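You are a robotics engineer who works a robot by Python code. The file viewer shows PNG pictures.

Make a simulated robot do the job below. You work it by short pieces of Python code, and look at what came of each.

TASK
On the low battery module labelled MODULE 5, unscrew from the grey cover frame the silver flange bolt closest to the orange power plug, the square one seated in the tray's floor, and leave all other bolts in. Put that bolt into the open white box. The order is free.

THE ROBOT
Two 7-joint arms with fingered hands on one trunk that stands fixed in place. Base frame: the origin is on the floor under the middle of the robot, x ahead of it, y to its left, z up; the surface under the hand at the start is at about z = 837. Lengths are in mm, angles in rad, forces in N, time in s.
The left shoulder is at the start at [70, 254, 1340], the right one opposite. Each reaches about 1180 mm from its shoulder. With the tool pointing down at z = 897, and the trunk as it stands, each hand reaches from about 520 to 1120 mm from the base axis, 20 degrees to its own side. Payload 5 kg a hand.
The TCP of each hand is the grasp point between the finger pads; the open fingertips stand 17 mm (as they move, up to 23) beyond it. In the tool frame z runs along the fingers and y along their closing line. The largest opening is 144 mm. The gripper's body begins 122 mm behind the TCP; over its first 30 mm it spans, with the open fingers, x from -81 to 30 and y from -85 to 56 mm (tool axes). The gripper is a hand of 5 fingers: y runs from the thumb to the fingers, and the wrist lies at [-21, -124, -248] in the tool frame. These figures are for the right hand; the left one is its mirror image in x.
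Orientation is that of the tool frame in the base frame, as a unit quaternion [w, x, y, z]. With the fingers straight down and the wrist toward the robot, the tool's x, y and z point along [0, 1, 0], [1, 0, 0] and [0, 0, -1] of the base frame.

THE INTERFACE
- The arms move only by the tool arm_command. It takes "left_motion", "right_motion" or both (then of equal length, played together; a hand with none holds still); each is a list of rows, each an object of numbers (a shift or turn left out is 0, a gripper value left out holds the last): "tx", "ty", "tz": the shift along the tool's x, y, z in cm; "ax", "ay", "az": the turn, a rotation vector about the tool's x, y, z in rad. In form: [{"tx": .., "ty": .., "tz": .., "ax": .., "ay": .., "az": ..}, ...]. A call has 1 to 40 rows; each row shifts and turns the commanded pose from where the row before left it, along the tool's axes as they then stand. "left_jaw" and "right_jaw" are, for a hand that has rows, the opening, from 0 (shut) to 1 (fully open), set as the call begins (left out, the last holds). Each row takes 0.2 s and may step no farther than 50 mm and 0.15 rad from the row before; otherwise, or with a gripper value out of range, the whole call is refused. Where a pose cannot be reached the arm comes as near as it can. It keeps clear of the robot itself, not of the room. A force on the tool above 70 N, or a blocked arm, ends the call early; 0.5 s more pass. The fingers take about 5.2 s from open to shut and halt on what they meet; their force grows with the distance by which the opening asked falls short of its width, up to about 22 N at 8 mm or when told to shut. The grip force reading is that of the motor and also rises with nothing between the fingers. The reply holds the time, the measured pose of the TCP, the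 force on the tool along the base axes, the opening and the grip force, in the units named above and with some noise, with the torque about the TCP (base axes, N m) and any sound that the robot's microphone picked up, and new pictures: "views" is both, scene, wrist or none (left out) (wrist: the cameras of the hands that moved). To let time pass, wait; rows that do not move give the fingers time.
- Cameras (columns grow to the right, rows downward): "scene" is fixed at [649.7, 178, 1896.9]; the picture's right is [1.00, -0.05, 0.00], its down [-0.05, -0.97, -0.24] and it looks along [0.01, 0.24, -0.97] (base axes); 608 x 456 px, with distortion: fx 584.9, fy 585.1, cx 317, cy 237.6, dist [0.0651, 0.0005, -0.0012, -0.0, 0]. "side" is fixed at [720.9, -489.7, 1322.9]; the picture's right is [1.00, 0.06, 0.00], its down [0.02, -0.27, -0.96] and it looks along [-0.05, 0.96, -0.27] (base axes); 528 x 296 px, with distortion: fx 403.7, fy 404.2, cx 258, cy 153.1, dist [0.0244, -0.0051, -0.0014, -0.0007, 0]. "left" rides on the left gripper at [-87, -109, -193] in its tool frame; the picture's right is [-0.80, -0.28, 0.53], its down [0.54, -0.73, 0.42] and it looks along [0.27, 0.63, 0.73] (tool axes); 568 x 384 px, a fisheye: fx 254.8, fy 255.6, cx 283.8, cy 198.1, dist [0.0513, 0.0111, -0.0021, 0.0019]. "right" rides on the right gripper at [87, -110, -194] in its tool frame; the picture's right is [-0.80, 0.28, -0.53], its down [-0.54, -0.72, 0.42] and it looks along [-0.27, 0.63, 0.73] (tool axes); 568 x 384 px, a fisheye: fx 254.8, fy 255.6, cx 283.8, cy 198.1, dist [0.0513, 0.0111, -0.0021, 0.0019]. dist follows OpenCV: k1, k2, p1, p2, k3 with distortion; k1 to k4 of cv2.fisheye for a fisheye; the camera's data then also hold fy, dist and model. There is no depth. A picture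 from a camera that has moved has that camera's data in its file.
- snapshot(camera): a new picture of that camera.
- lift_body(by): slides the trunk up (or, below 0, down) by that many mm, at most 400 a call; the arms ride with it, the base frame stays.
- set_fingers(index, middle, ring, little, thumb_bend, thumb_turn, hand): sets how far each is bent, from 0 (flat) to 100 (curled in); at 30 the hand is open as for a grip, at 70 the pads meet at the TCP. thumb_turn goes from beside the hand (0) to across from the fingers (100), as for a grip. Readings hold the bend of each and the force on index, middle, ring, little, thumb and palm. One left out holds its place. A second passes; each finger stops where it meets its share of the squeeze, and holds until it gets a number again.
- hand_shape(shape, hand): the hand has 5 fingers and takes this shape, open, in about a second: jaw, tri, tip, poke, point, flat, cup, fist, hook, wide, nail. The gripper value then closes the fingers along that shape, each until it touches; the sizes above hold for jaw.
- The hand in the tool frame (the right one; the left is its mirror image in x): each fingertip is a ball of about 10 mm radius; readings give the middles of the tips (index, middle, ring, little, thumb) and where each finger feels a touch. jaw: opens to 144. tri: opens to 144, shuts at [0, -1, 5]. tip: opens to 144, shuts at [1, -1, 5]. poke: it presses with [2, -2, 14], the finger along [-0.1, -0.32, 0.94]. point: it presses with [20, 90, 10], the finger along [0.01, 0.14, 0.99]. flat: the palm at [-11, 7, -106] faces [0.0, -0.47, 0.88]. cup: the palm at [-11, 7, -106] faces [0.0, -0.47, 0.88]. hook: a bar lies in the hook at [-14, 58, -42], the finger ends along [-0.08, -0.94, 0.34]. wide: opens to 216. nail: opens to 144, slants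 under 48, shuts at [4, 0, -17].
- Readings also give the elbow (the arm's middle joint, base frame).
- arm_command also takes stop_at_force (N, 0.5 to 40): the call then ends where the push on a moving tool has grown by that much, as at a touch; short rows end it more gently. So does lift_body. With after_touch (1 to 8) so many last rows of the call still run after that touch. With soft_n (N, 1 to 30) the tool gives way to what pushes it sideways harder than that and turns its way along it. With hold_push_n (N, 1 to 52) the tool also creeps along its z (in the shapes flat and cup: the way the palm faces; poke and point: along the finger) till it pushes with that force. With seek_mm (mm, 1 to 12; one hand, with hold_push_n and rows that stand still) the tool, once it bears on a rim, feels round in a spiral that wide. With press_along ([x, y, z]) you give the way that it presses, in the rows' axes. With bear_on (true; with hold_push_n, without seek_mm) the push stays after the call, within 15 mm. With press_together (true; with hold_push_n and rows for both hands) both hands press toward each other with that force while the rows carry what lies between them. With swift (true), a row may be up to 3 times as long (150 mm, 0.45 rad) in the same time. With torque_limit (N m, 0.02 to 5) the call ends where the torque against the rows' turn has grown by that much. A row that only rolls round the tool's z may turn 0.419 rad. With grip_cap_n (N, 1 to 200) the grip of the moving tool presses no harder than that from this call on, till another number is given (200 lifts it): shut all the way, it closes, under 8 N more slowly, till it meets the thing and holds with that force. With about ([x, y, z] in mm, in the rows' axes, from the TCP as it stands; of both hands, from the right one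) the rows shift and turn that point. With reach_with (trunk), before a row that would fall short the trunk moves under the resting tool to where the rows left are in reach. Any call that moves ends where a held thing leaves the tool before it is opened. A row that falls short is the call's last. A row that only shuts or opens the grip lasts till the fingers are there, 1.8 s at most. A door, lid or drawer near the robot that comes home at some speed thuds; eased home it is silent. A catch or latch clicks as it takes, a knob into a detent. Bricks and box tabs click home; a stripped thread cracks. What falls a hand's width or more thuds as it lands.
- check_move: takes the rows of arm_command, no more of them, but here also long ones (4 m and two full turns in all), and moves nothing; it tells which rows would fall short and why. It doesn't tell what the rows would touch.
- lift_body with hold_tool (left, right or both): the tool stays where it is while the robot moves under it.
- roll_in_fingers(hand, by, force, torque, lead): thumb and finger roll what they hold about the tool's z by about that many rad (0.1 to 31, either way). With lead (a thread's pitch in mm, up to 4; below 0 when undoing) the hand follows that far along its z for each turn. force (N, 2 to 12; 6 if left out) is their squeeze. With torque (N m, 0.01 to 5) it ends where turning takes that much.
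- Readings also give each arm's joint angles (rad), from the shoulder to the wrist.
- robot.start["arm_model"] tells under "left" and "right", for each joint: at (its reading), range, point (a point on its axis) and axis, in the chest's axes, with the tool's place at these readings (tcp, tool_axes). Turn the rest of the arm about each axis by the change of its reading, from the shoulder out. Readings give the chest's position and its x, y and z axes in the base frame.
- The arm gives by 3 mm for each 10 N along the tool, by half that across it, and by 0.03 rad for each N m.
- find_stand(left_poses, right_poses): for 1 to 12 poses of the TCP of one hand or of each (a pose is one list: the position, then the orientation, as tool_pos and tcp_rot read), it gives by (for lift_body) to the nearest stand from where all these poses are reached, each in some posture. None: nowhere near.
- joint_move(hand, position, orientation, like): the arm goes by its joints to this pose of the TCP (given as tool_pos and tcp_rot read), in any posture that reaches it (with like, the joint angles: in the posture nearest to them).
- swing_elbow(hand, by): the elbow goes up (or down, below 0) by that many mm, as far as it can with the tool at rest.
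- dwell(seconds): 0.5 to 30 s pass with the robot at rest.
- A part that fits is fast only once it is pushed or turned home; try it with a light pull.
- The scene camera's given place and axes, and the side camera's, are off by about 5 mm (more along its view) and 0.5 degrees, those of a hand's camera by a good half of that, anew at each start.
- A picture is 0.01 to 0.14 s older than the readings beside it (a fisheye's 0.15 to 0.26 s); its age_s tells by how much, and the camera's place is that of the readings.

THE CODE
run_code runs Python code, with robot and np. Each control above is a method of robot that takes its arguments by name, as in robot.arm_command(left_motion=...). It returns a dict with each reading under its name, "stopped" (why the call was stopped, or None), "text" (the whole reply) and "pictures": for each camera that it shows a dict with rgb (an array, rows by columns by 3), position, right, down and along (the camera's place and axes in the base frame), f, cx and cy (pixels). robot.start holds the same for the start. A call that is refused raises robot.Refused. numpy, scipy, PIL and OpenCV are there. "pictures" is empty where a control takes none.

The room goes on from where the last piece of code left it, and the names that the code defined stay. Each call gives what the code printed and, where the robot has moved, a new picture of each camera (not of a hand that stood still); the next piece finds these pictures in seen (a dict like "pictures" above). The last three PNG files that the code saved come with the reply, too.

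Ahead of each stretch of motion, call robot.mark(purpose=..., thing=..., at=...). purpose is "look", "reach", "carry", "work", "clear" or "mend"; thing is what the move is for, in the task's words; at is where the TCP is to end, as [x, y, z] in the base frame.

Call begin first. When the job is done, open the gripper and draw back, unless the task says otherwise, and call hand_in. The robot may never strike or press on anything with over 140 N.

Request:
begin()

```text
The code runs in /workdir/runs/start0.
time_s: 0.0
left_tool_pos: [494.0, 588.5, 1181.0]
left_tcp_rot: [0.0, 0.707, 0.707, -0.001]
left_ft_force: [0.3, 0.4, -1.2]
left_wrist_torque: [0.01, 0.01, 0.02]
left_opening: 143.9
left_finger_force: 0.1
left_shape: jaw
left_bend: [30.0, 30.0, 30.0, 30.0, 30.0, 97.0]
left_finger forces: [0.0, 0.0, 0.0, 0.0, 0.0, 0.1]
left_fingertips: [[-8.6, 81.4, 4.9], [16.1, 81.8, 6.3], [39.3, 83.3, 0.5], [60.5, 80.7, -26.0], [-0.2, -83.2, 3.3]]
left_joint angles: [-0.122, 1.038, 0.801, 2.21, 1.241, -1.756, 0.225]
left_elbow: [68.1, 671.2, 1121.5]
right_tool_pos: [772.8, 42.0, 1132.7]
right_tcp_rot: [0.0, 0.707, 0.708, -0.002]
right_ft_force: [0.3, -0.5, -0.1]
right_wrist_torque: [-0.02, 0.02, -0.01]
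right_opening: 143.7
right_finger_force: 0.1
right_shape: jaw
right_bend: [30.0, 30.0, 30.0, 30.0, 30.0, 97.0]
right_finger forces: [0.0, 0.0, 0.1, 0.1, 0.0, 0.0]
right_fingertips: [[8.7, 81.2, 4.9], [-16.2, 81.5, 5.8], [-39.6, 82.9, -0.4], [-60.5, 79.9, -25.9], [0.0, -83.2, 3.0]]
right_joint angles: [1.73, 0.379, -1.672, 1.737, -2.075, 1.382, -1.71]
right_elbow: [512.3, -394.0, 1408.0]
trunk travel left (down, up): [-438.0, 502.0]
chest position: [6.2, 3.3, 1339.7]
chest axes: [[1.0, 0.0004, -0.0047], [-0.0004, 1.0, -0.0024], [0.0047, 0.0024, 1.0]]
at 0 s; pictures: scene, right, left, side
```

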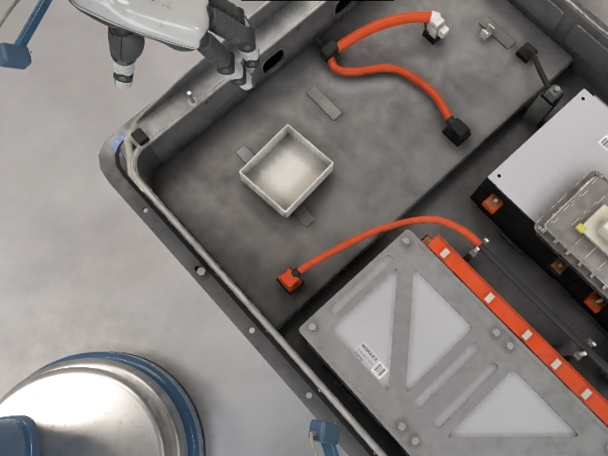

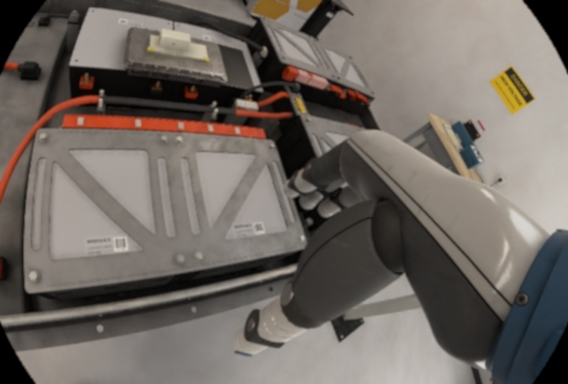

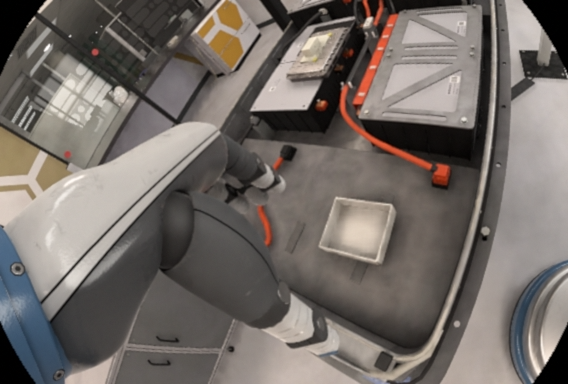

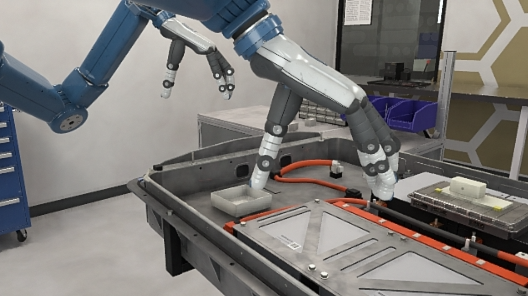

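```python
import numpy as np, cv2
from PIL import Image
P = robot.start['pictures']
for k,v in P.items():
    print(k, {a:(b if a!='rgb' else b.shape) for a,b in v.items()})
print(robot.start.keys())
print(robot.start['arm_model'])
def crop(pic, x0,y0,x1,y1, s, name):
    im = Image.fromarray(pic['rgb'] if isinstance(pic,dict) else pic).crop((x0,y0,x1,y1)).resize(((x1-x0)*s,(y1-y0)*s), Image.BICUBIC)
    im.save(name)
crop(P['scene'],260,210,608,456,4,'a.png')
crop(P['right'],0,90,320,330,4,'b.png')
crop(P['left'],300,0,568,280,4,'c.png')
```

```text
scene {'position': array([ 649.7,  178. , 1896.9]), 'right': array([ 0.9988, -0.0488,  0.    ]), 'down': array([-0.0473, -0.9686, -0.2443]), 'along': array([ 0.0119,  0.244 , -0.9697]), 'f': 584.9, 'cx': 317.0, 'cy': 237.6, 'fy': 585.1, 'dist': array([ 0.0651,  0.0005, -0.0012, -0.    ,  0.    ]), 'model': 'radial', 'age_s': 0.038, 'rgb': (456, 608, 3)}
right {'position': array([ 663. ,  130.2, 1323.5]), 'right': array([ 0.2849, -0.796 ,  0.534 ]), 'down': array([-0.7262, -0.5429, -0.4217]), 'along': array([ 0.6256, -0.2677, -0.7328]), 'f': 254.8, 'cx': 283.8, 'cy': 198.1, 'fy': 255.6, 'dist': array([ 0.0513,  0.0111, -0.0021,  0.0019]), 'model': 'fisheye', 'age_s': 0.223, 'rgb': (384, 568, 3)}
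left {'position': array([ 386.5,  500.2, 1374.7]), 'right': array([-0.2841, -0.7964, -0.534 ]), 'down': array([-0.7274,  0.5418, -0.4211]), 'along': array([ 0.6247,  0.2688, -0.7332]), 'f': 254.8, 'cx': 283.8, 'cy': 198.1, 'fy': 255.6, 'dist': array([ 0.0513,  0.0111, -0.0021,  0.0019]), 'model': 'fisheye', 'age_s': 0.176, 'rgb': (384, 568, 3)}
side {'position': array([ 720.9, -489.7, 1322.9]), 'right': array([0.9984, 0.0566, 0.    ]), 'down': array([ 0.0155, -0.2729, -0.9619]), 'along': array([-0.0544,  0.9604, -0.2734]), 'f': 403.7, 'cx': 258.0, 'cy': 153.1, 'fy': 404.2, 'dist': array([ 0.0244, -0.0051, -0.0014, -0.0007,  0.    ]), 'model': 'radial', 'age_s': 0.026, 'rgb': (296, 528, 3)}
dict_keys(['stopped', 'text', 'time_s', 'left_tool_pos', 'left_tcp_rot', 'left_ft_force', 'left_wrist_torque', 'left_opening', 'left_finger_force', 'left_shape', 'left_bend', 'left_finger forces', 'left_fingertips', 'left_joint angles', 'left_elbow', 'right_tool_pos', 'right_tcp_rot', 'right_ft_force', 'right_wrist_torque', 'right_opening', 'right_finger_force', 'right_shape', 'right_bend', 'right_finger forces', 'right_fingertips', 'right_joint angles', 'right_elbow', 'trunk travel left (down, up)', 'chest position', 'chest axes', 'pictures', 'arm_model'])
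{'left': {'at': [-0.1227, 1.03777, 0.80163, 2.21011, 1.2411, -1.75598, 0.22585], 'range': [[-1.15192, 2.96706], [-0.40143, 2.56563], [-2.56563, 2.56563], [0.03491, 2.51327], [-2.86234, 2.86234], [-2.00713, 2.00713], [-3.00197, 3.00197]], 'point': [[63.7, 168.4, 1.2], [63.7, 250.4, 1.4], [55.3, 371.5, -69.2], [62.5, 666.9, -215.1], [166.5, 668.1, -117.4], [357.0, 602.7, 96.4], [390.4, 602.9, 52.8]], 'axis': [[0.0, -1.0, -0.0024], [0.993, 0.0003, -0.1177], [0.0598, -0.8625, 0.5025], [0.643, -0.3518, -0.6803], [-0.6484, 0.2226, -0.728], [-0.1773, -0.9742, -0.1399], [-0.6083, -0.0032, 0.7937]], 'slides': [False, False, False, False, False, False, False], 'tcp': [483.3, 582.4, -150.8], 'tool_axes': [[-0.0003, 1.0, 0.0038], [1.0, 0.0003, 0.0082], [0.0082, 0.0038, -1.0]]}, 'right': {'at': [1.7291, 0.37786, -1.67185, 1.73643, -2.07607, 1.38213, -1.71025], 'range': [[-1.15192, 2.96706], [-0.40143, 2.56563], [-2.56563, 2.56563], [0.03491, 2.51327], [-2.86234, 2.86234], [-2.00713, 2.00713], [-3.00197, 3.00197]], 'point': [[63.7, -175.0, 0.3], [63.7, -257.0, 0.1], [192.4, -308.8, 21.2], [506.2, -397.3, 68.9], [570.9, -270.3, 65.4], [636.2, 15.6, 47.2], [669.7, 15.8, 3.5]], 'axis': [[0.0, -1.0, -0.0024], [0.1622, 0.0024, -0.9868], [0.9171, -0.3693, 0.1499], [-0.1247, 0.0913, 0.988], [0.2222, 0.973, -0.0619], [-0.7858, 0.1412, -0.6021], [0.6086, 0.0033, -0.7935]], 'slides': [False, False, False, False, False, False, False], 'tcp': [762.6, 37.9, -199.9], 'tool_axes': [[-0.0003, 1.0, 0.0039], [1.0, 0.0003, 0.0085], [0.0085, 0.0039, -1.0]]}}
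at 0 s; pictures: a.png, b.png, c.png
```

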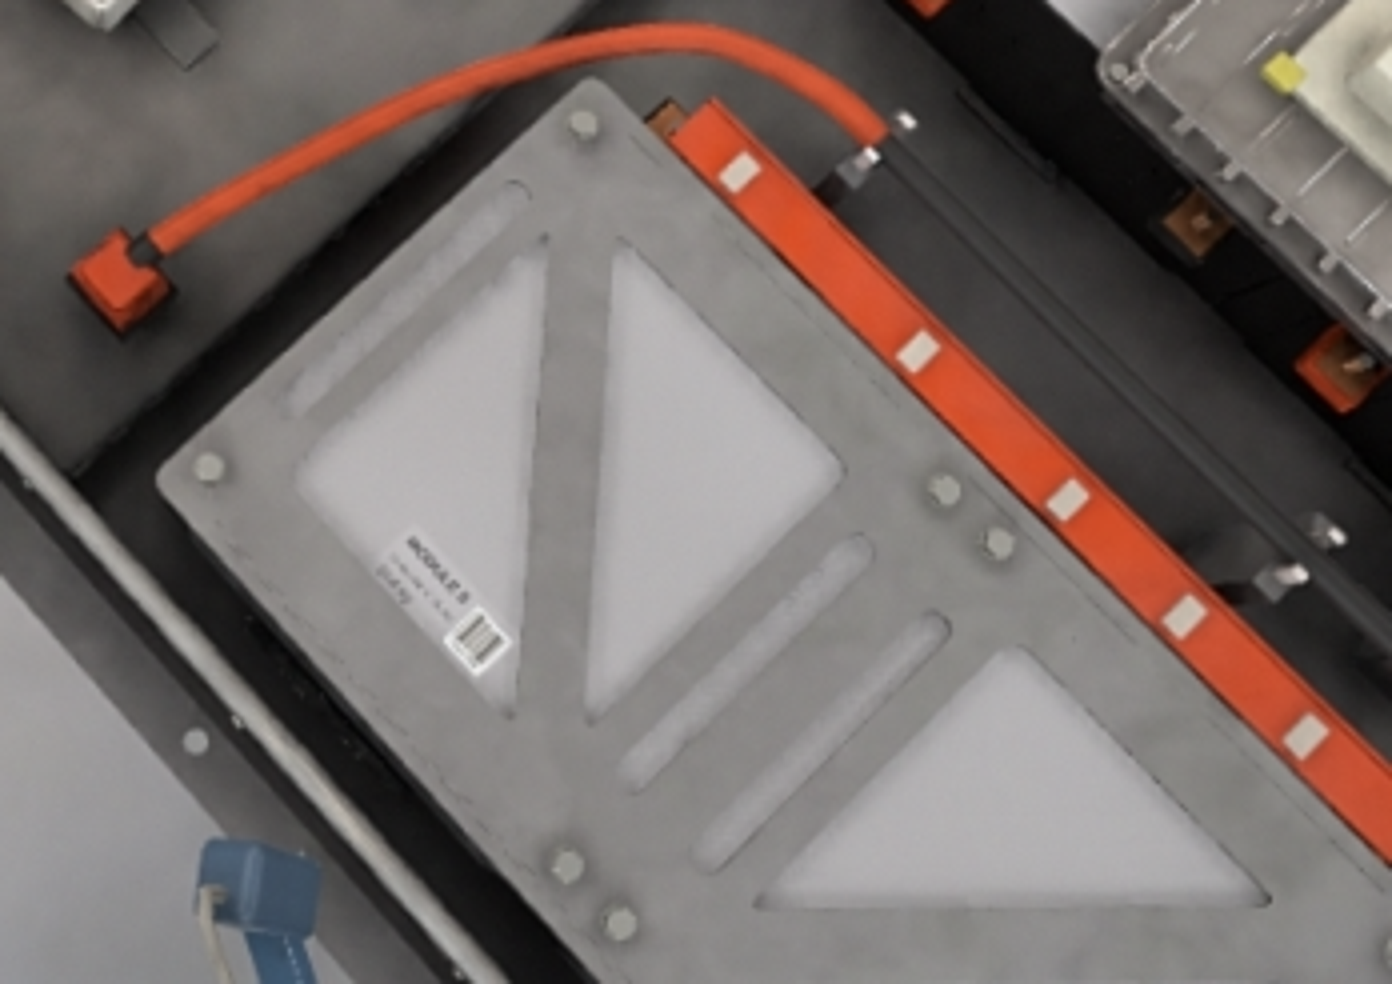

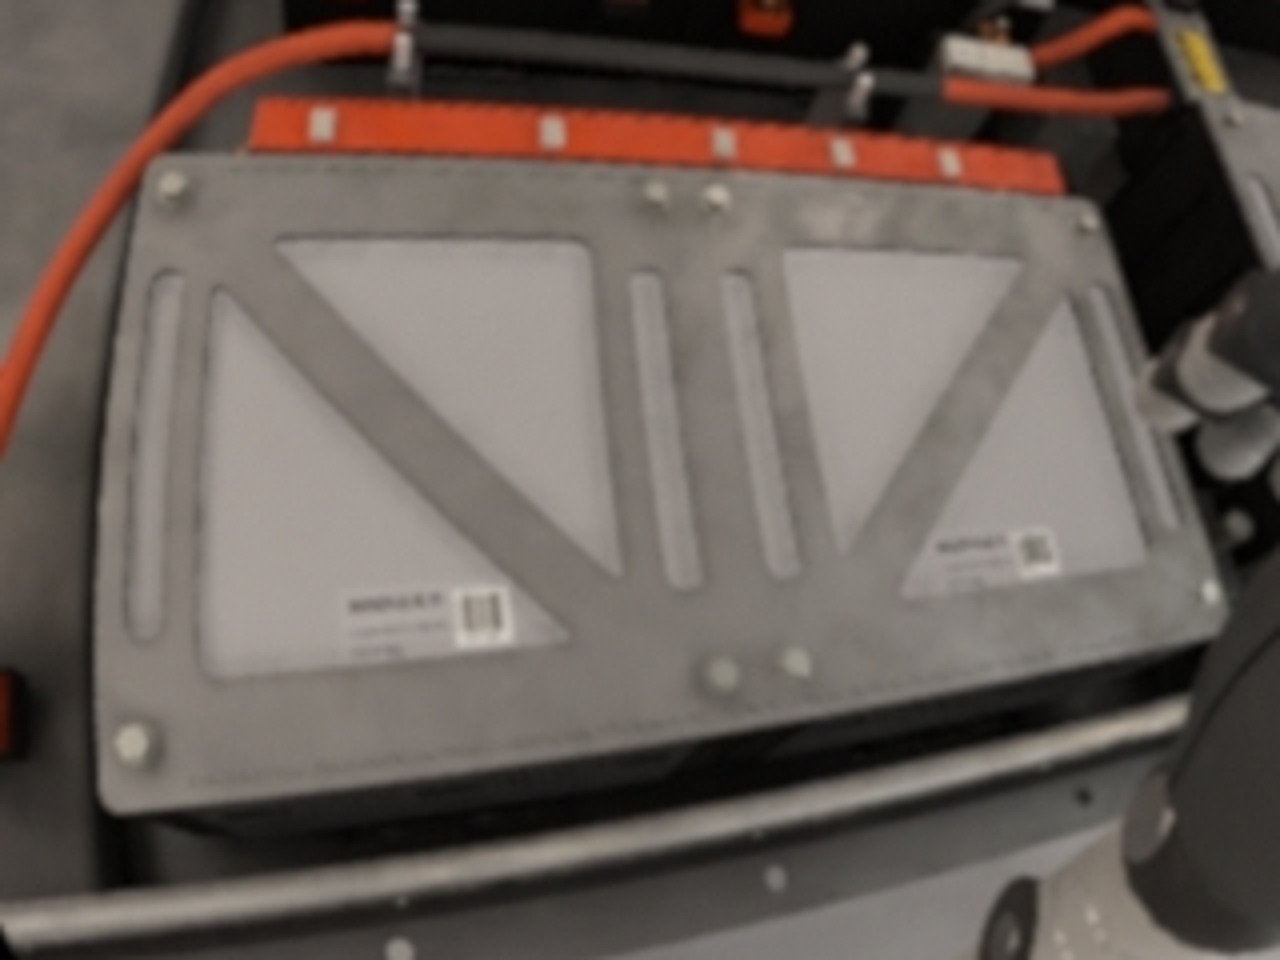

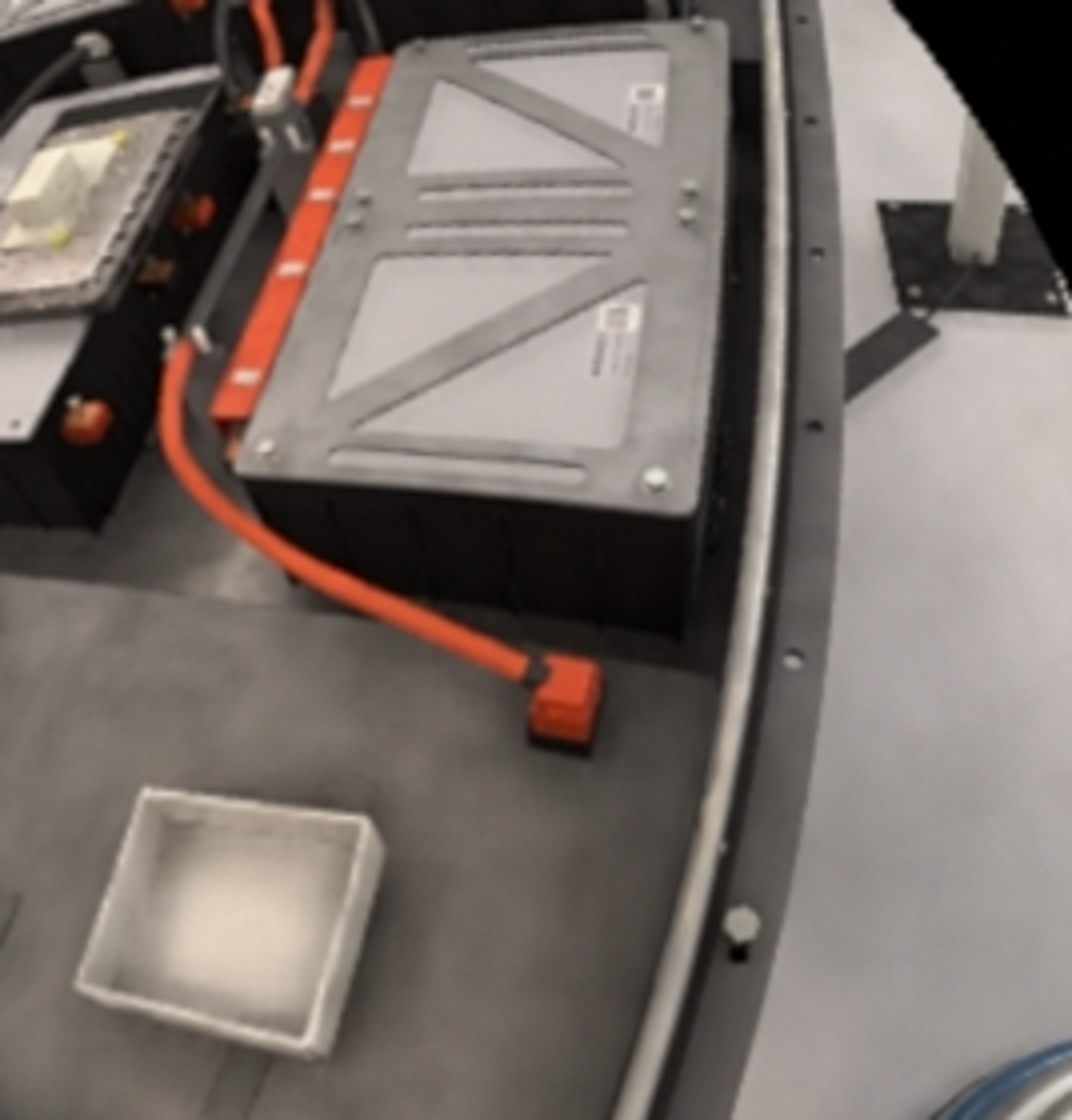

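```python
def avg(cam, n=6):
    ims=[]; pic=None
    for i in range(n):
        r = robot.snapshot(camera=cam)
        pic = r['pictures'][cam]; ims.append(pic['rgb'].astype(float))
    p = dict(pic); p['rgb']=np.clip(np.mean(ims,0)+0.5,0,255).astype(np.uint8); p['f32']=np.mean(ims,0)
    return p
A0 = {c:avg(c) for c in ['scene','side','left','right']}
for c in A0: print(c, A0[c]['position'], A0[c]['along'])
def ray(p, uv):
    K = np.array([[p['f'],0,p['cx']],[0,p['fy'],p['cy']],[0,0,1.]])
    pts = np.array(uv,float).reshape(1,1,2)
    if p['model']=='fisheye':
        n = cv2.fisheye.undistortPoints(pts,K,np.array(p['dist'],float)).ravel()
    else:
        n = cv2.undistortPoints(pts,K,np.array(p['dist'],float)).ravel()
    d = n[0]*p['right']+n[1]*p['down']+p['along']
    return np.array(p['position'],float), d/np.linalg.norm(d)
def proj(p, X):
    K = np.array([[p['f'],0,p['cx']],[0,p['fy'],p['cy']],[0,0,1.]])
    d = np.atleast_2d(np.array(X,float))-p['position']
    c = np.stack([d@p['right'],d@p['down'],d@p['along']],1).reshape(-1,1,3)
    if p['model']=='fisheye':
        uv,_ = cv2.fisheye.projectPoints(c,np.zeros(3),np.zeros(3),K,np.array(p['dist'],float))
    else:
        uv,_ = cv2.projectPoints(c,np.zeros(3),np.zeros(3),K,np.array(p['dist'],float))
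    return uv.reshape(-1,2).squeeze()
def tri(rays):
    M=np.zeros((3,3)); b=np.zeros(3)
    for o,d in rays:
        Q=np.eye(3)-np.outer(d,d); M+=Q; b+=Q@o
    X=np.linalg.solve(M,b)
    return X,[float(np.linalg.norm(np.cross(X-o,d))) for o,d in rays]
def onz(p,uv,z):
    o,d=ray(p,uv); return o+d*(z-o[2])/d[2]
crop(A0['scene'],290,310,410,400,10,'a.png')
crop(A0['right'],10,215,150,305,9,'b.png')
crop(A0['side'],200,170,400,296,6,'c.png')
```

```text
scene [ 649.7  178.  1896.9] [ 0.0119  0.244  -0.9697]
side [ 720.9 -489.7 1322.9] [-0.0544  0.9604 -0.2734]
left [ 386.5  500.2 1374.7] [ 0.6247  0.2688 -0.7332]
right [ 663.   130.2 1323.5] [ 0.6256 -0.2677 -0.7328]
at 0 s; pictures: a.png, b.png, c.png
```

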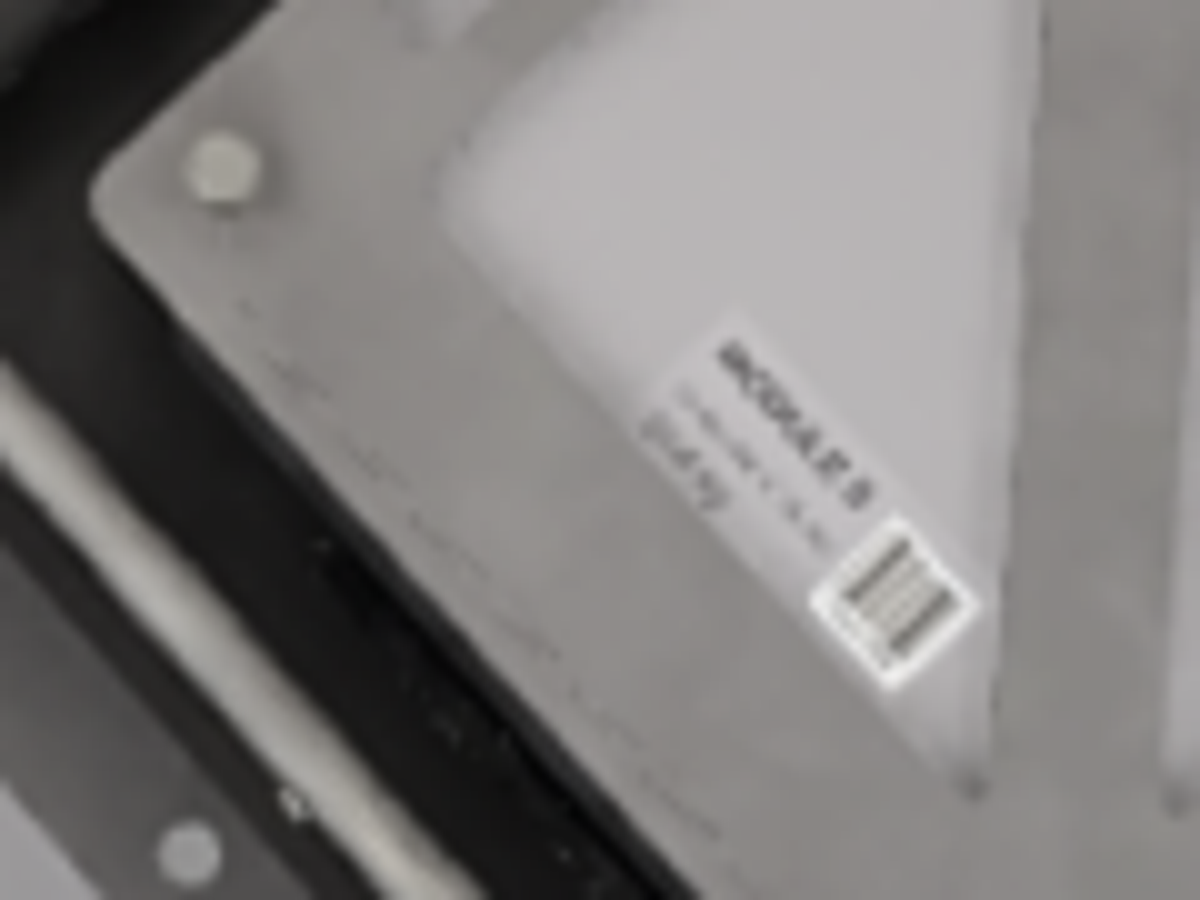

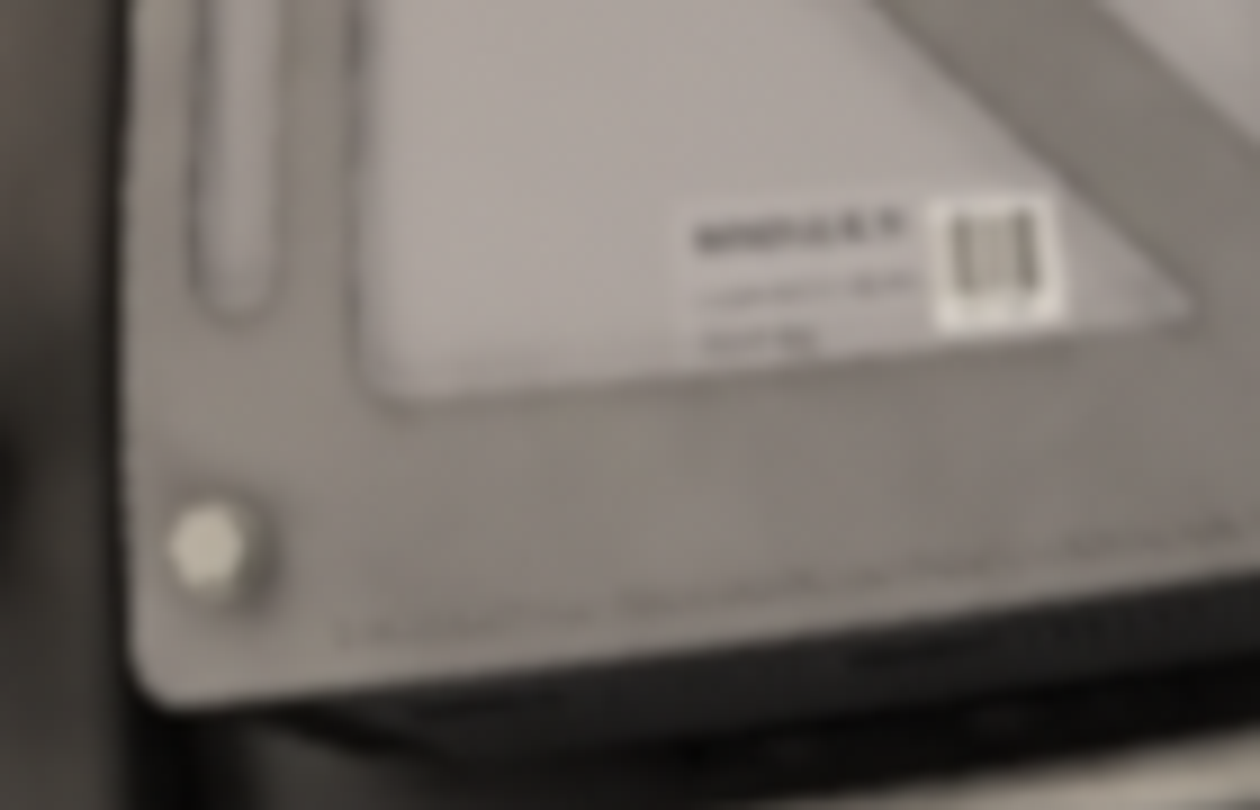

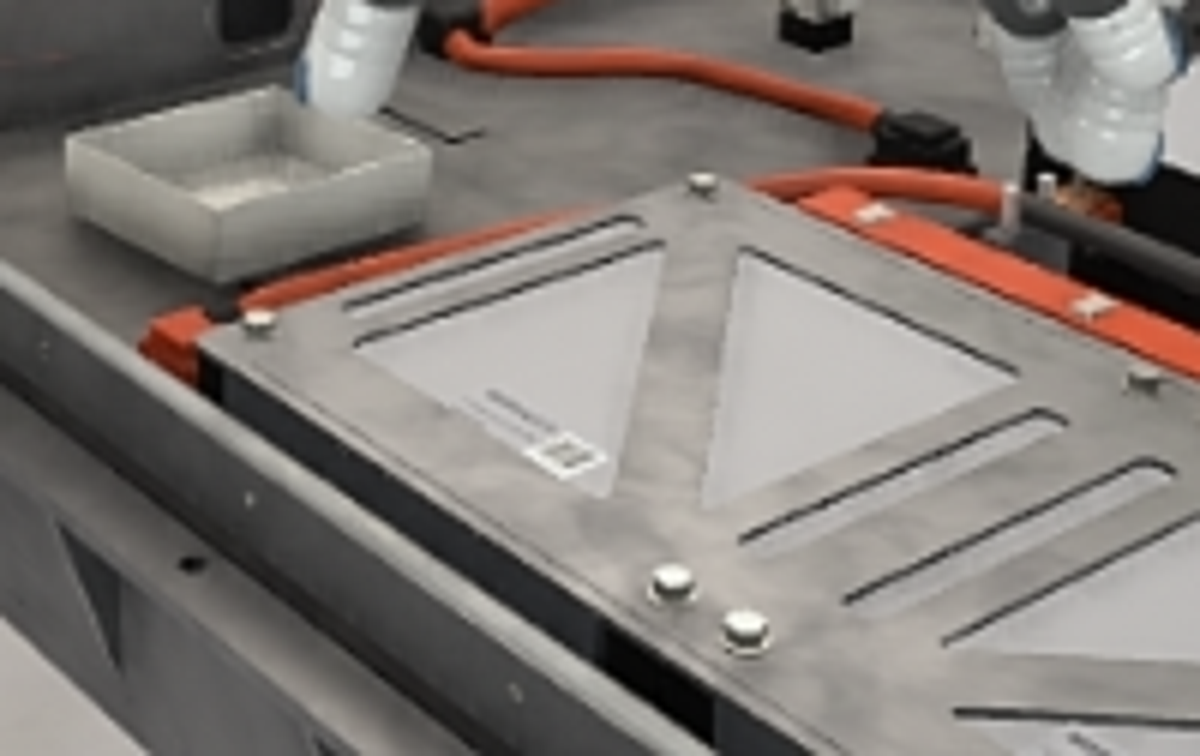

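```python
obs = {
'B1':{'scene':(311.75,326.25),'right':(32.4,275.1),'side':(242.6,222.4),'left':(463.4,119.1)},
'B2':{'scene':(405.4,240.4),'right':(42.4,135.6),'side':(316.6,199.4),'left':(365.9,110.9)},
'B3':{'scene':(401.4,425.6),'right':(179.9,258.4),'side':(311.6,265.6),'left':(471.4,52.9)},
'B4':{'scene':(414.4,440.1),'right':(198.6,254.6),'side':(323.6,273.3),'left':(471.9,46.4)},
'B5':{'scene':(495.6,331.9),'right':(163.6,137.6),'side':(390.1,231.8),'left':(387.9,54.4)},
'B6':{'scene':(508.9,344.9),'right':(178.4,138.1),'left':(390.1,48.1)},
}
for k,o in obs.items():
    X,e = tri([ray(A0[c],uv) for c,uv in o.items()])
    print(k,X.round(1),np.round(e,1))
crop(A0['scene'],225,110,345,230,9,'a.png')
crop(A0['left'],305,185,410,275,10,'b.png')
crop(A0['side'],200,175,290,240,12,'c.png')
```

```text
B1 [645.6 263.6 964.3] [5.  1.7 3.6 4.5]
B2 [806.3 395.9 964.2] [4.9 3.5 3.8 5.3]
B3 [773.6 108.9 964.5] [4.9 3.9 4.6 6.4]
B4 [791.7  87.8 963.7] [4.6 2.7 4.  6. ]
B5 [934.7 241.5 963.5] [5.1 3.9 4.5 6.7]
B6 [945.8 222.  972.6] [4.3 4.7 2.6]
at 0 s; pictures: a.png, b.png, c.png
```

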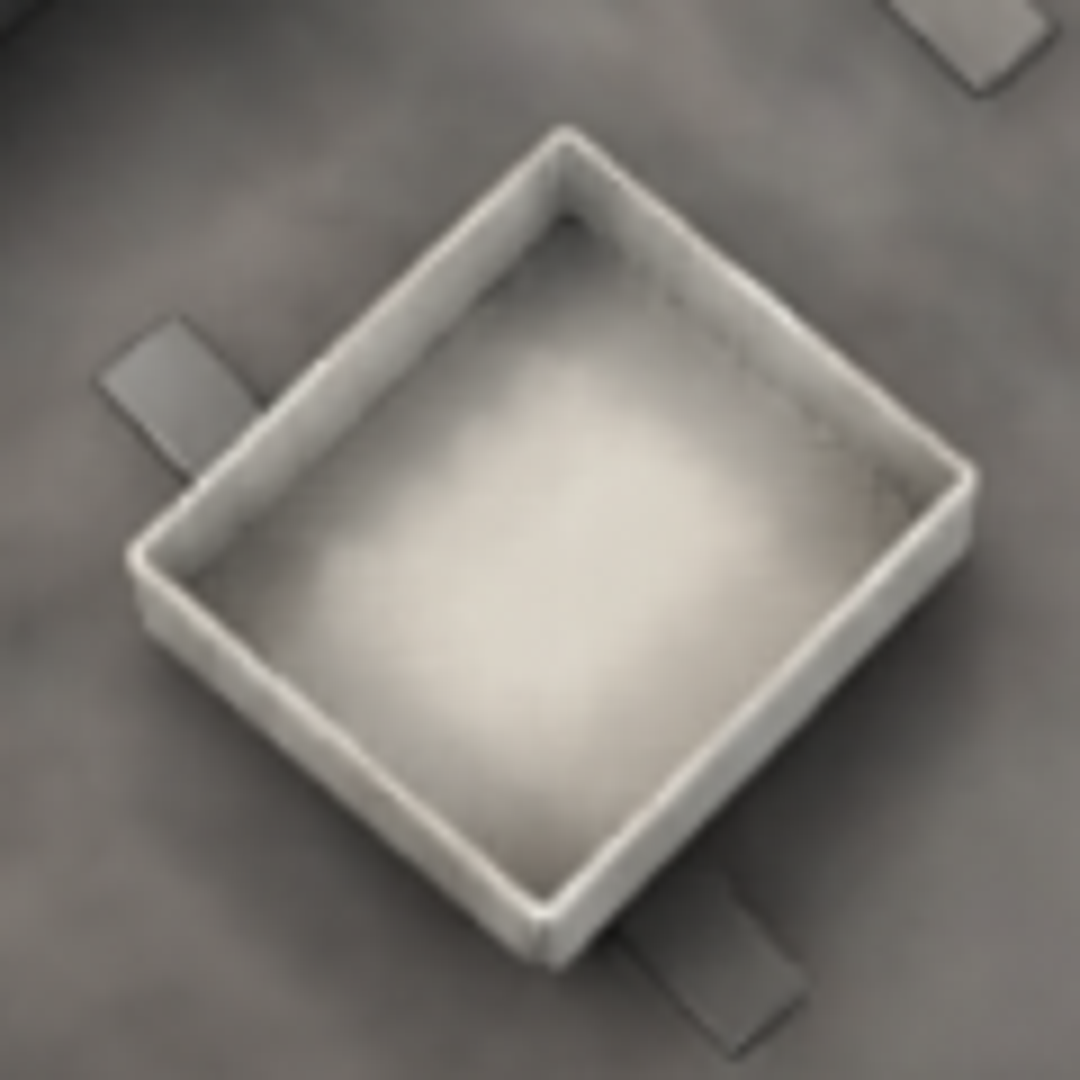

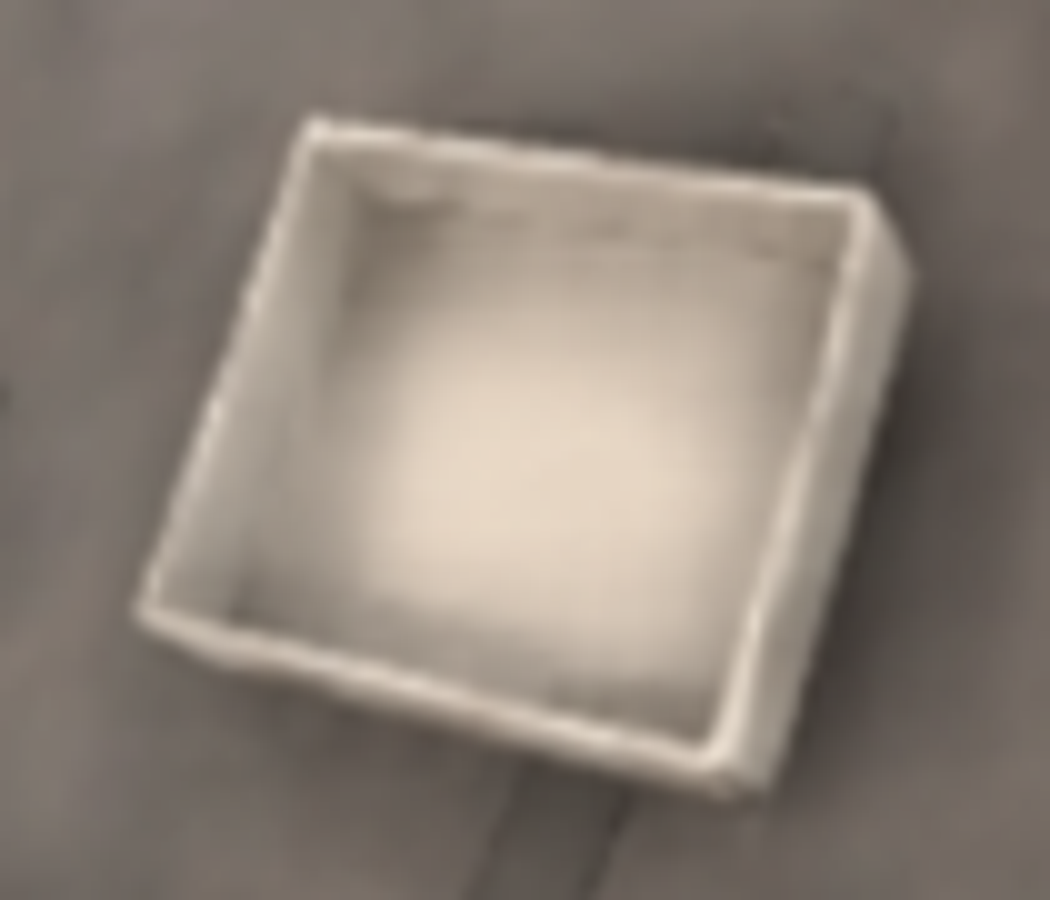

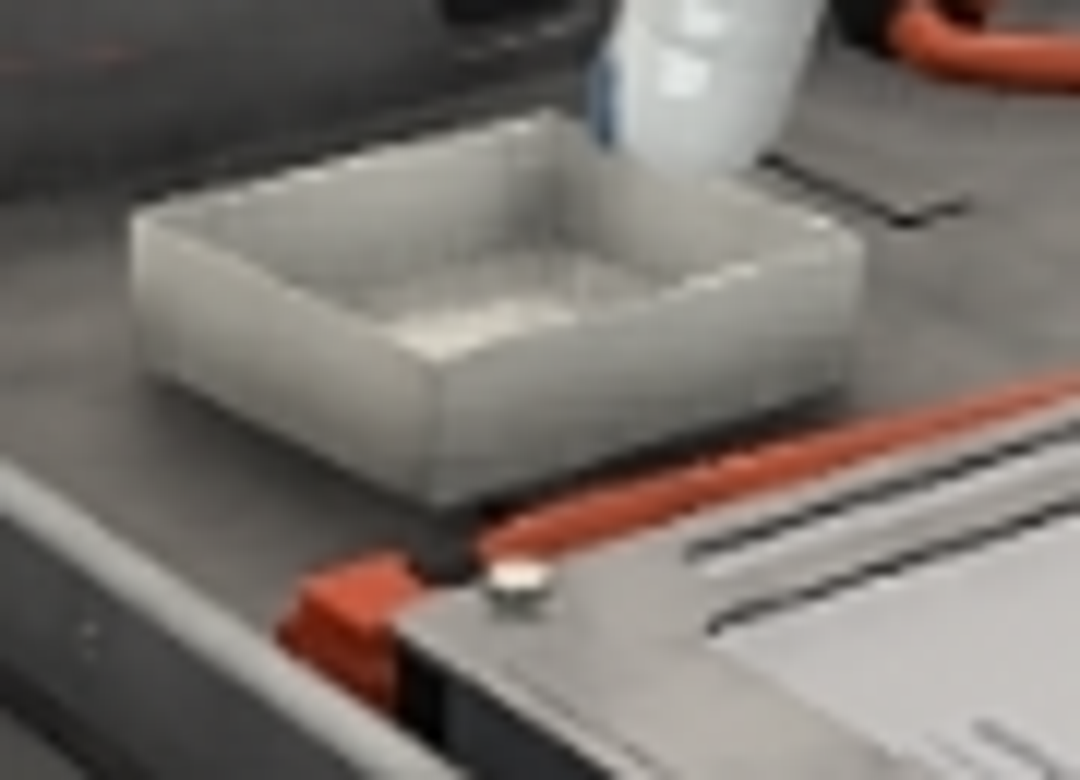

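```python
from scipy.optimize import least_squares
from scipy.spatial.transform import Rotation as Rot
def un(x0,y0,s,u,v): return (x0+(u+.5)/s-.5, y0+(v+.5)/s-.5)
obs.update({
'Kfar':{'scene':un(225,110,9,566,134),'left':un(305,185,10,143,610),'side':un(200,175,12,548,117)},
'Kright':{'scene':un(225,110,9,970,477),'left':un(305,185,10,314,130),'side':un(200,175,12,852,238)},
'Knear':{'scene':un(225,110,9,543,914),'left':un(305,185,10,862,200),'side':un(200,175,12,437,360)},
'Kleft':{'scene':un(225,110,9,137,556),'left':un(305,185,10,720,760),'side':un(200,175,12,141,217)},
'W1':{'scene':un(260,210,4,739,171),'right':un(0,90,4,321,124),'left':un(300,0,4,245,376),'side':un(200,170,6,873,211)},
'W2':{'scene':un(260,210,4,918,351),'right':un(0,90,4,552,131),'left':un(300,0,4,290,268),'side':un(200,170,6,1092,304)},
'W3':{'scene':un(260,210,4,1067,498),'right':un(0,90,4,723,142),'left':un(300,0,4,321,193)},
'W4':{'scene':un(260,210,4,1185,616),'right':un(0,90,4,843,152),'left':un(300,0,4,341,145)},
'W5':{'scene':un(260,210,4,1305,736),'right':un(0,90,4,950,162),'left':un(300,0,4,360,100)},
'Bar':{'scene':un(290,310,10,896,602),'right':un(10,215,9,996,262),'left':un(300,0,4,618,318),'side':un(200,170,6,564,454)},
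})
def adj(p,d):
    q=dict(p); R=Rot.from_rotvec(d[3:6]).as_matrix()
    q['position']=p['position']+d[:3]
    for a in ['right','down','along']: q[a]=R@p[a]
    return q
cams=['scene','side','left','right']; names=list(obs)
X0=np.array([tri([ray(A0[c],uv) for c,uv in obs[k].items()])[0] for k in names])
sig={'scene':(5,.5),'side':(5,.5),'left':(2.8,.28),'right':(2.8,.28)}
def res(v):
    D=v[:24].reshape(4,6); X=v[24:].reshape(-1,3); r=[]
    C={c:adj(A0[c],D[i]) for i,c in enumerate(cams)}
    for i,c in enumerate(cams):
        r+=list(D[i,:3]/sig[c][0])+list(D[i,3:]/np.radians(sig[c][1]))
    for j,k in enumerate(names):
        for c,uv in obs[k].items(): r+=list((proj(C[c],X[j])-uv)/0.35)
    for g in ['B1 B2 B3 B4 B5 B6','Kfar Kright Knear Kleft','W1 W2 W3 W4 W5']:
        z=np.array([X[names.index(k),2] for k in g.split()]); r+=list((z-z.mean())/0.4)
    return np.array(r)
s=least_squares(res,np.r_[np.zeros(24),X0.ravel()],x_scale=np.r_[np.tile([1,1,1,.002,.002,.002],4),np.ones(X0.size)])
D=s.x[:24].reshape(4,6); X=s.x[24:].reshape(-1,3)
print(2*s.cost,len(s.fun)-len(s.x))
for i,c in enumerate(cams): print(c,D[i,:3].round(1),np.degrees(D[i,3:]).round(2))
cov=np.linalg.inv(s.jac.T@s.jac); sd=np.sqrt(np.diag(cov))[24:].reshape(-1,3)
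for j,k in enumerate(names): print(k,X[j].round(1),sd[j].round(1))
C0={c:adj(A0[c],D[i]) for i,c in enumerate(cams)}
PT=dict(zip(names,X))
print('plug',tri([ray(C0['scene'],un(260,210,4,120,275)),ray(C0['left'],un(300,0,4,568,682))]))
print('box bottom z', tri([ray(C0['side'],un(200,175,12,435,510)),(PT['Knear'],np.array([0,0,1.]))]))
print('box inner floor', tri([ray(C0['scene'],un(225,110,9,568,215)),(PT['Kfar']+[0,-2,0],np.array([0,0,1.]))]))
def ortho(p,cx,cy,z,half,ppm):
    n=int(2*half*ppm); g=(np.arange(n)+.5)/ppm-half
    gx,gy=np.meshgrid(cx+g,cy-g)
    uv=proj(p,np.stack([gx.ravel(),gy.ravel(),np.full(n*n,z)],1)).reshape(n,n,2).astype(np.float32)
    return cv2.remap(p['rgb'],uv[...,0],uv[...,1],cv2.INTER_CUBIC)
b=PT['B1']
Image.fromarray(np.vstack([np.hstack([ortho(C0[c],*b,20,12) for c in cs]) for cs in (['scene','right'],['left','side'])])).save('a.png')
crop(A0['side'],300,255,335,285,28,'b.png')
crop(A0['side'],235,100,415,215,6,'c.png')
```

```text
60.720238972916974 79
scene [-2.  -3.2  1.9] [-0.13 -0.05  0.06]
side [-1.9  2.9 -2.7] [ 0.31 -0.24  0.17]
left [ 1.1  1.9 -3.9] [-0.01  0.23  0.11]
right [ 0.1 -1.8  4.2] [-0.03 -0.12  0.03]
B1 [644.5 263.5 964.2] [2.1 2.  2.9]
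B2 [804.8 396.1 964.5] [2.5 2.4 2.9]
B3 [773.  108.4 964.2] [2.3 2.1 2.9]
B4 [791.2  87.2 964.1] [2.4 2.2 2.9]
B5 [933.4 241.6 964.3] [2.9 2.3 2.9]
B6 [951.1 220.9 964.4] [3.  2.3 3. ]
Kfar [616.4 635.3 913.1] [2.5 3.2 3.4]
Kright [693.8 557.7 913. ] [2.5 2.9 3.4]
Knear [607.3 470.8 913.9] [2.3 2.5 3.4]
Kleft [528.8 547.8 913.7] [2.3 2.8 3.4]
W1 [866.6 373.3 962.5] [2.7 2.4 3. ]
W2 [930.3 296.8 962.5] [2.9 2.3 3. ]
W3 [980.7 236.1 962.5] [3.1 2.3 3.1]
W4 [1019.2  189.7  962.4] [3.3 2.4 3.1]
W5 [1056.9  143.9  962.5] [3.5 2.4 3.1]
Bar [746.7 191.9 954.6] [2.3 2.1 3. ]
plug (array([609.78897259, 350.29497891, 914.42247607]), [0.7586337132757733, 0.7586337132755318])
box bottom z (array([606.83193563, 470.72054021, 880.20085136]), [0.5201255179926807, 0.5201255179926895])
box inner floor (array([615.90181579, 633.25396991, 877.62678077]), [0.49017217789109185, 0.49017217789111167])
at 0 s; pictures: a.png, b.png, c.png
```

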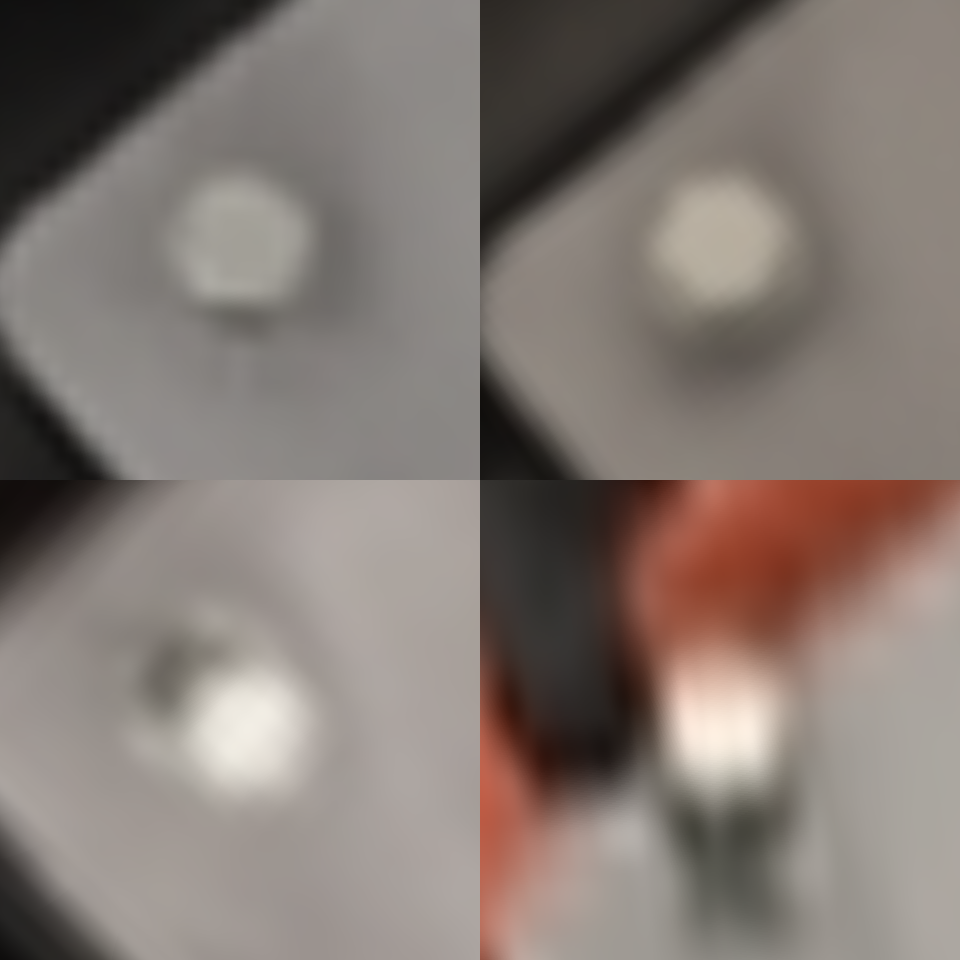

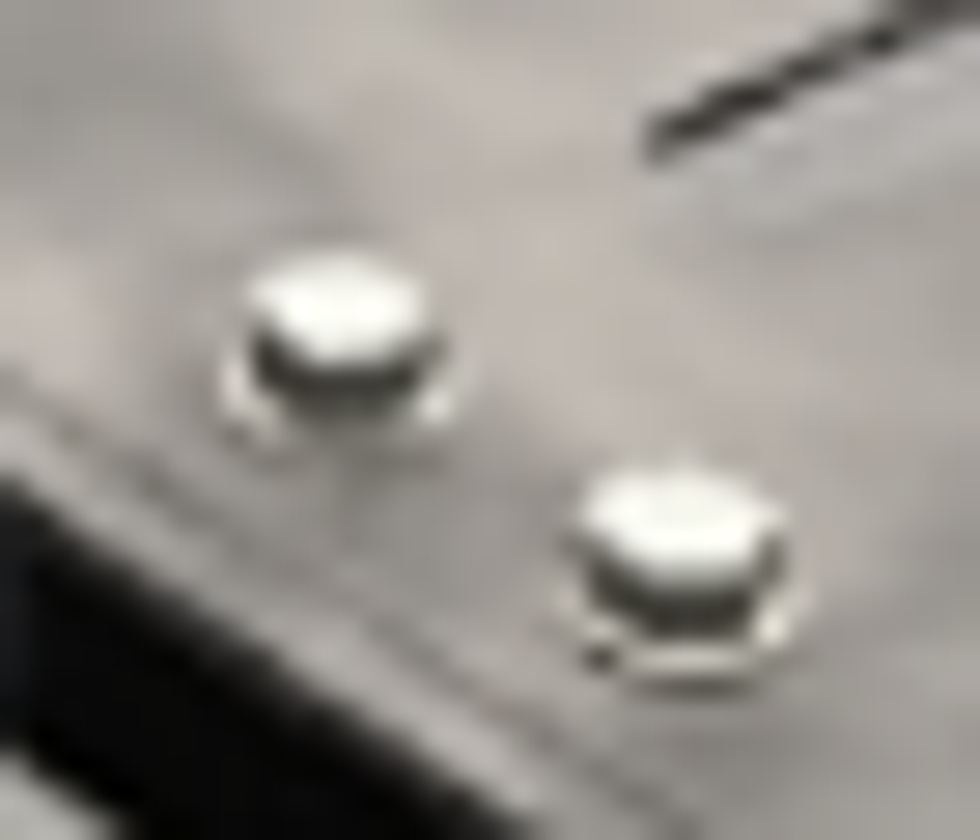

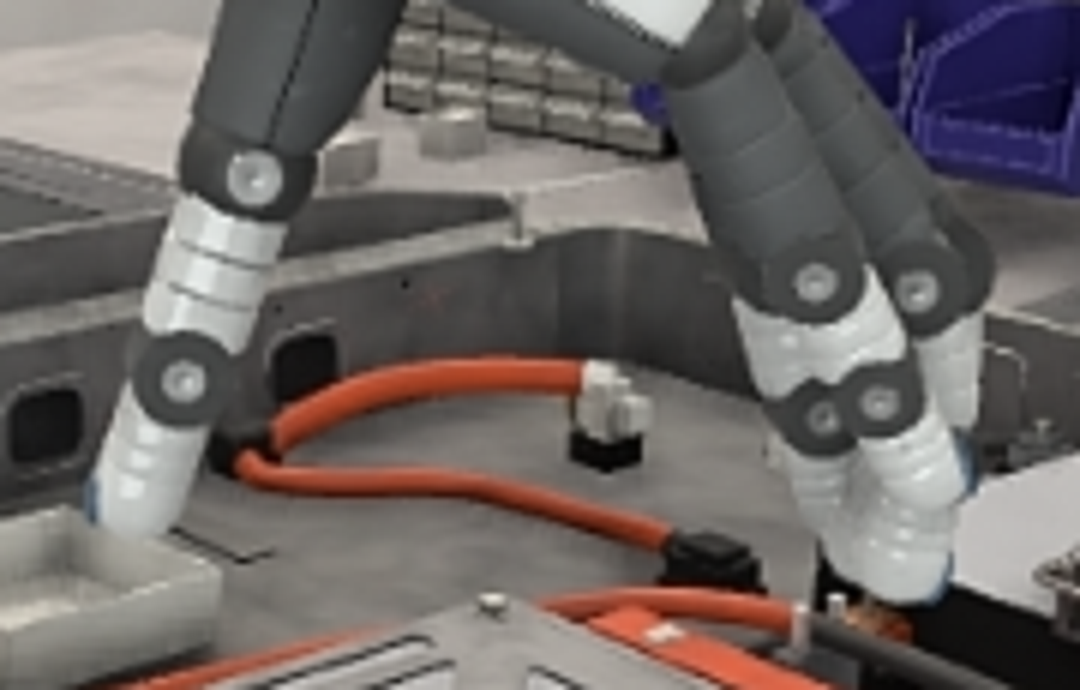

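```python
def Rq(q): return Rot.from_quat([q[1],q[2],q[3],q[0]])
def qR(R):
    q=R.as_quat(); return [q[3],q[0],q[1],q[2]]
Rdown=Rot.from_matrix(np.array([[0,1,0],[1,0,0],[0,0,-1.]]).T)
def Ryaw(deg): return Rot.from_euler('z',deg,degrees=True)*Rdown
def rows_from(p0,R0,poses):
    rows=[]; p=np.array(p0,float); R=R0
    for p1,R1 in poses:
        t=R.inv().apply(np.array(p1)-p)/10; a=(R.inv()*R1).as_rotvec()
        rows.append(dict(tx=float(t[0]),ty=float(t[1]),tz=float(t[2]),ax=float(a[0]),ay=float(a[1]),az=float(a[2])))
        p=np.array(p1,float); R=R1
    return rows
def bez(ctrl,R0,R1,n):
    ctrl=np.array(ctrl,float); out=[]; rv=(R0.inv()*R1).as_rotvec()
    ts=np.linspace(0,1,400); pts=[]
    for t in ts:
        c=ctrl.copy()
        while len(c)>1: c=c[:-1]*(1-t)+c[1:]*t
        pts.append(c[0])
    pts=np.array(pts); L=np.r_[0,np.cumsum(np.linalg.norm(np.diff(pts,axis=0),axis=1))]; L/=L[-1]
    for i in range(1,n+1):
        u=i/n; u=u*u*(3-2*u)
        out.append((np.array([np.interp(u,L,pts[:,k]) for k in range(3)]),R0*Rot.from_rotvec(rv*u)))
    return out
def show(r,h='left'):
    print('stopped:',r['stopped'])
    print('\n'.join(l for l in r['text'].split('\n') if not l.startswith('right_')))
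st=robot.start
p0=np.array(st['left_tool_pos']); R0=Rq(st['left_tcp_rot'])
RG=Ryaw(-30); B=PT['B1'].copy()
pre=B+[0,0,45]-RG.apply([-1,-1,0])
path=bez([p0,p0*0.5+pre*0.5+[0,0,40],pre+[0,0,70],pre],R0,RG,22)
rows=rows_from(p0,R0,path)
print(robot.check_move(left_motion=rows)['text'])
box=np.mean([PT[k] for k in ['Kfar','Kright','Knear','Kleft']],0); print(box)
print(robot.check_move(left_motion=rows_from(p0,R0,path+[(B+[0,0,8],RG),(B+[0,0,60],RG),(box+[0,0,90],Ryaw(-45)),(box+[0,0,0],Ryaw(-45))]))['text'])
print(robot.snapshot(camera='left')['text'])
```

```text
every row is in reach
left fingertips at the last pose, as now bent (base frame): [[711.0, 214.0, 1005.0], [724.0, 236.0, 1004.0], [736.0, 255.0, 1010.0], [745.0, 275.0, 1036.0], [573.0, 304.0, 1007.0]]
[611.58459914 552.89101289 913.4230442 ]
every row is in reach
left fingertips at the last pose, as now bent (base frame): [[662.0, 488.0, 910.0], [680.0, 505.0, 909.0], [697.0, 521.0, 915.0], [710.0, 538.0, 941.0], [552.0, 611.0, 912.0]]
taken
at 0 s; pictures: scene, side
```

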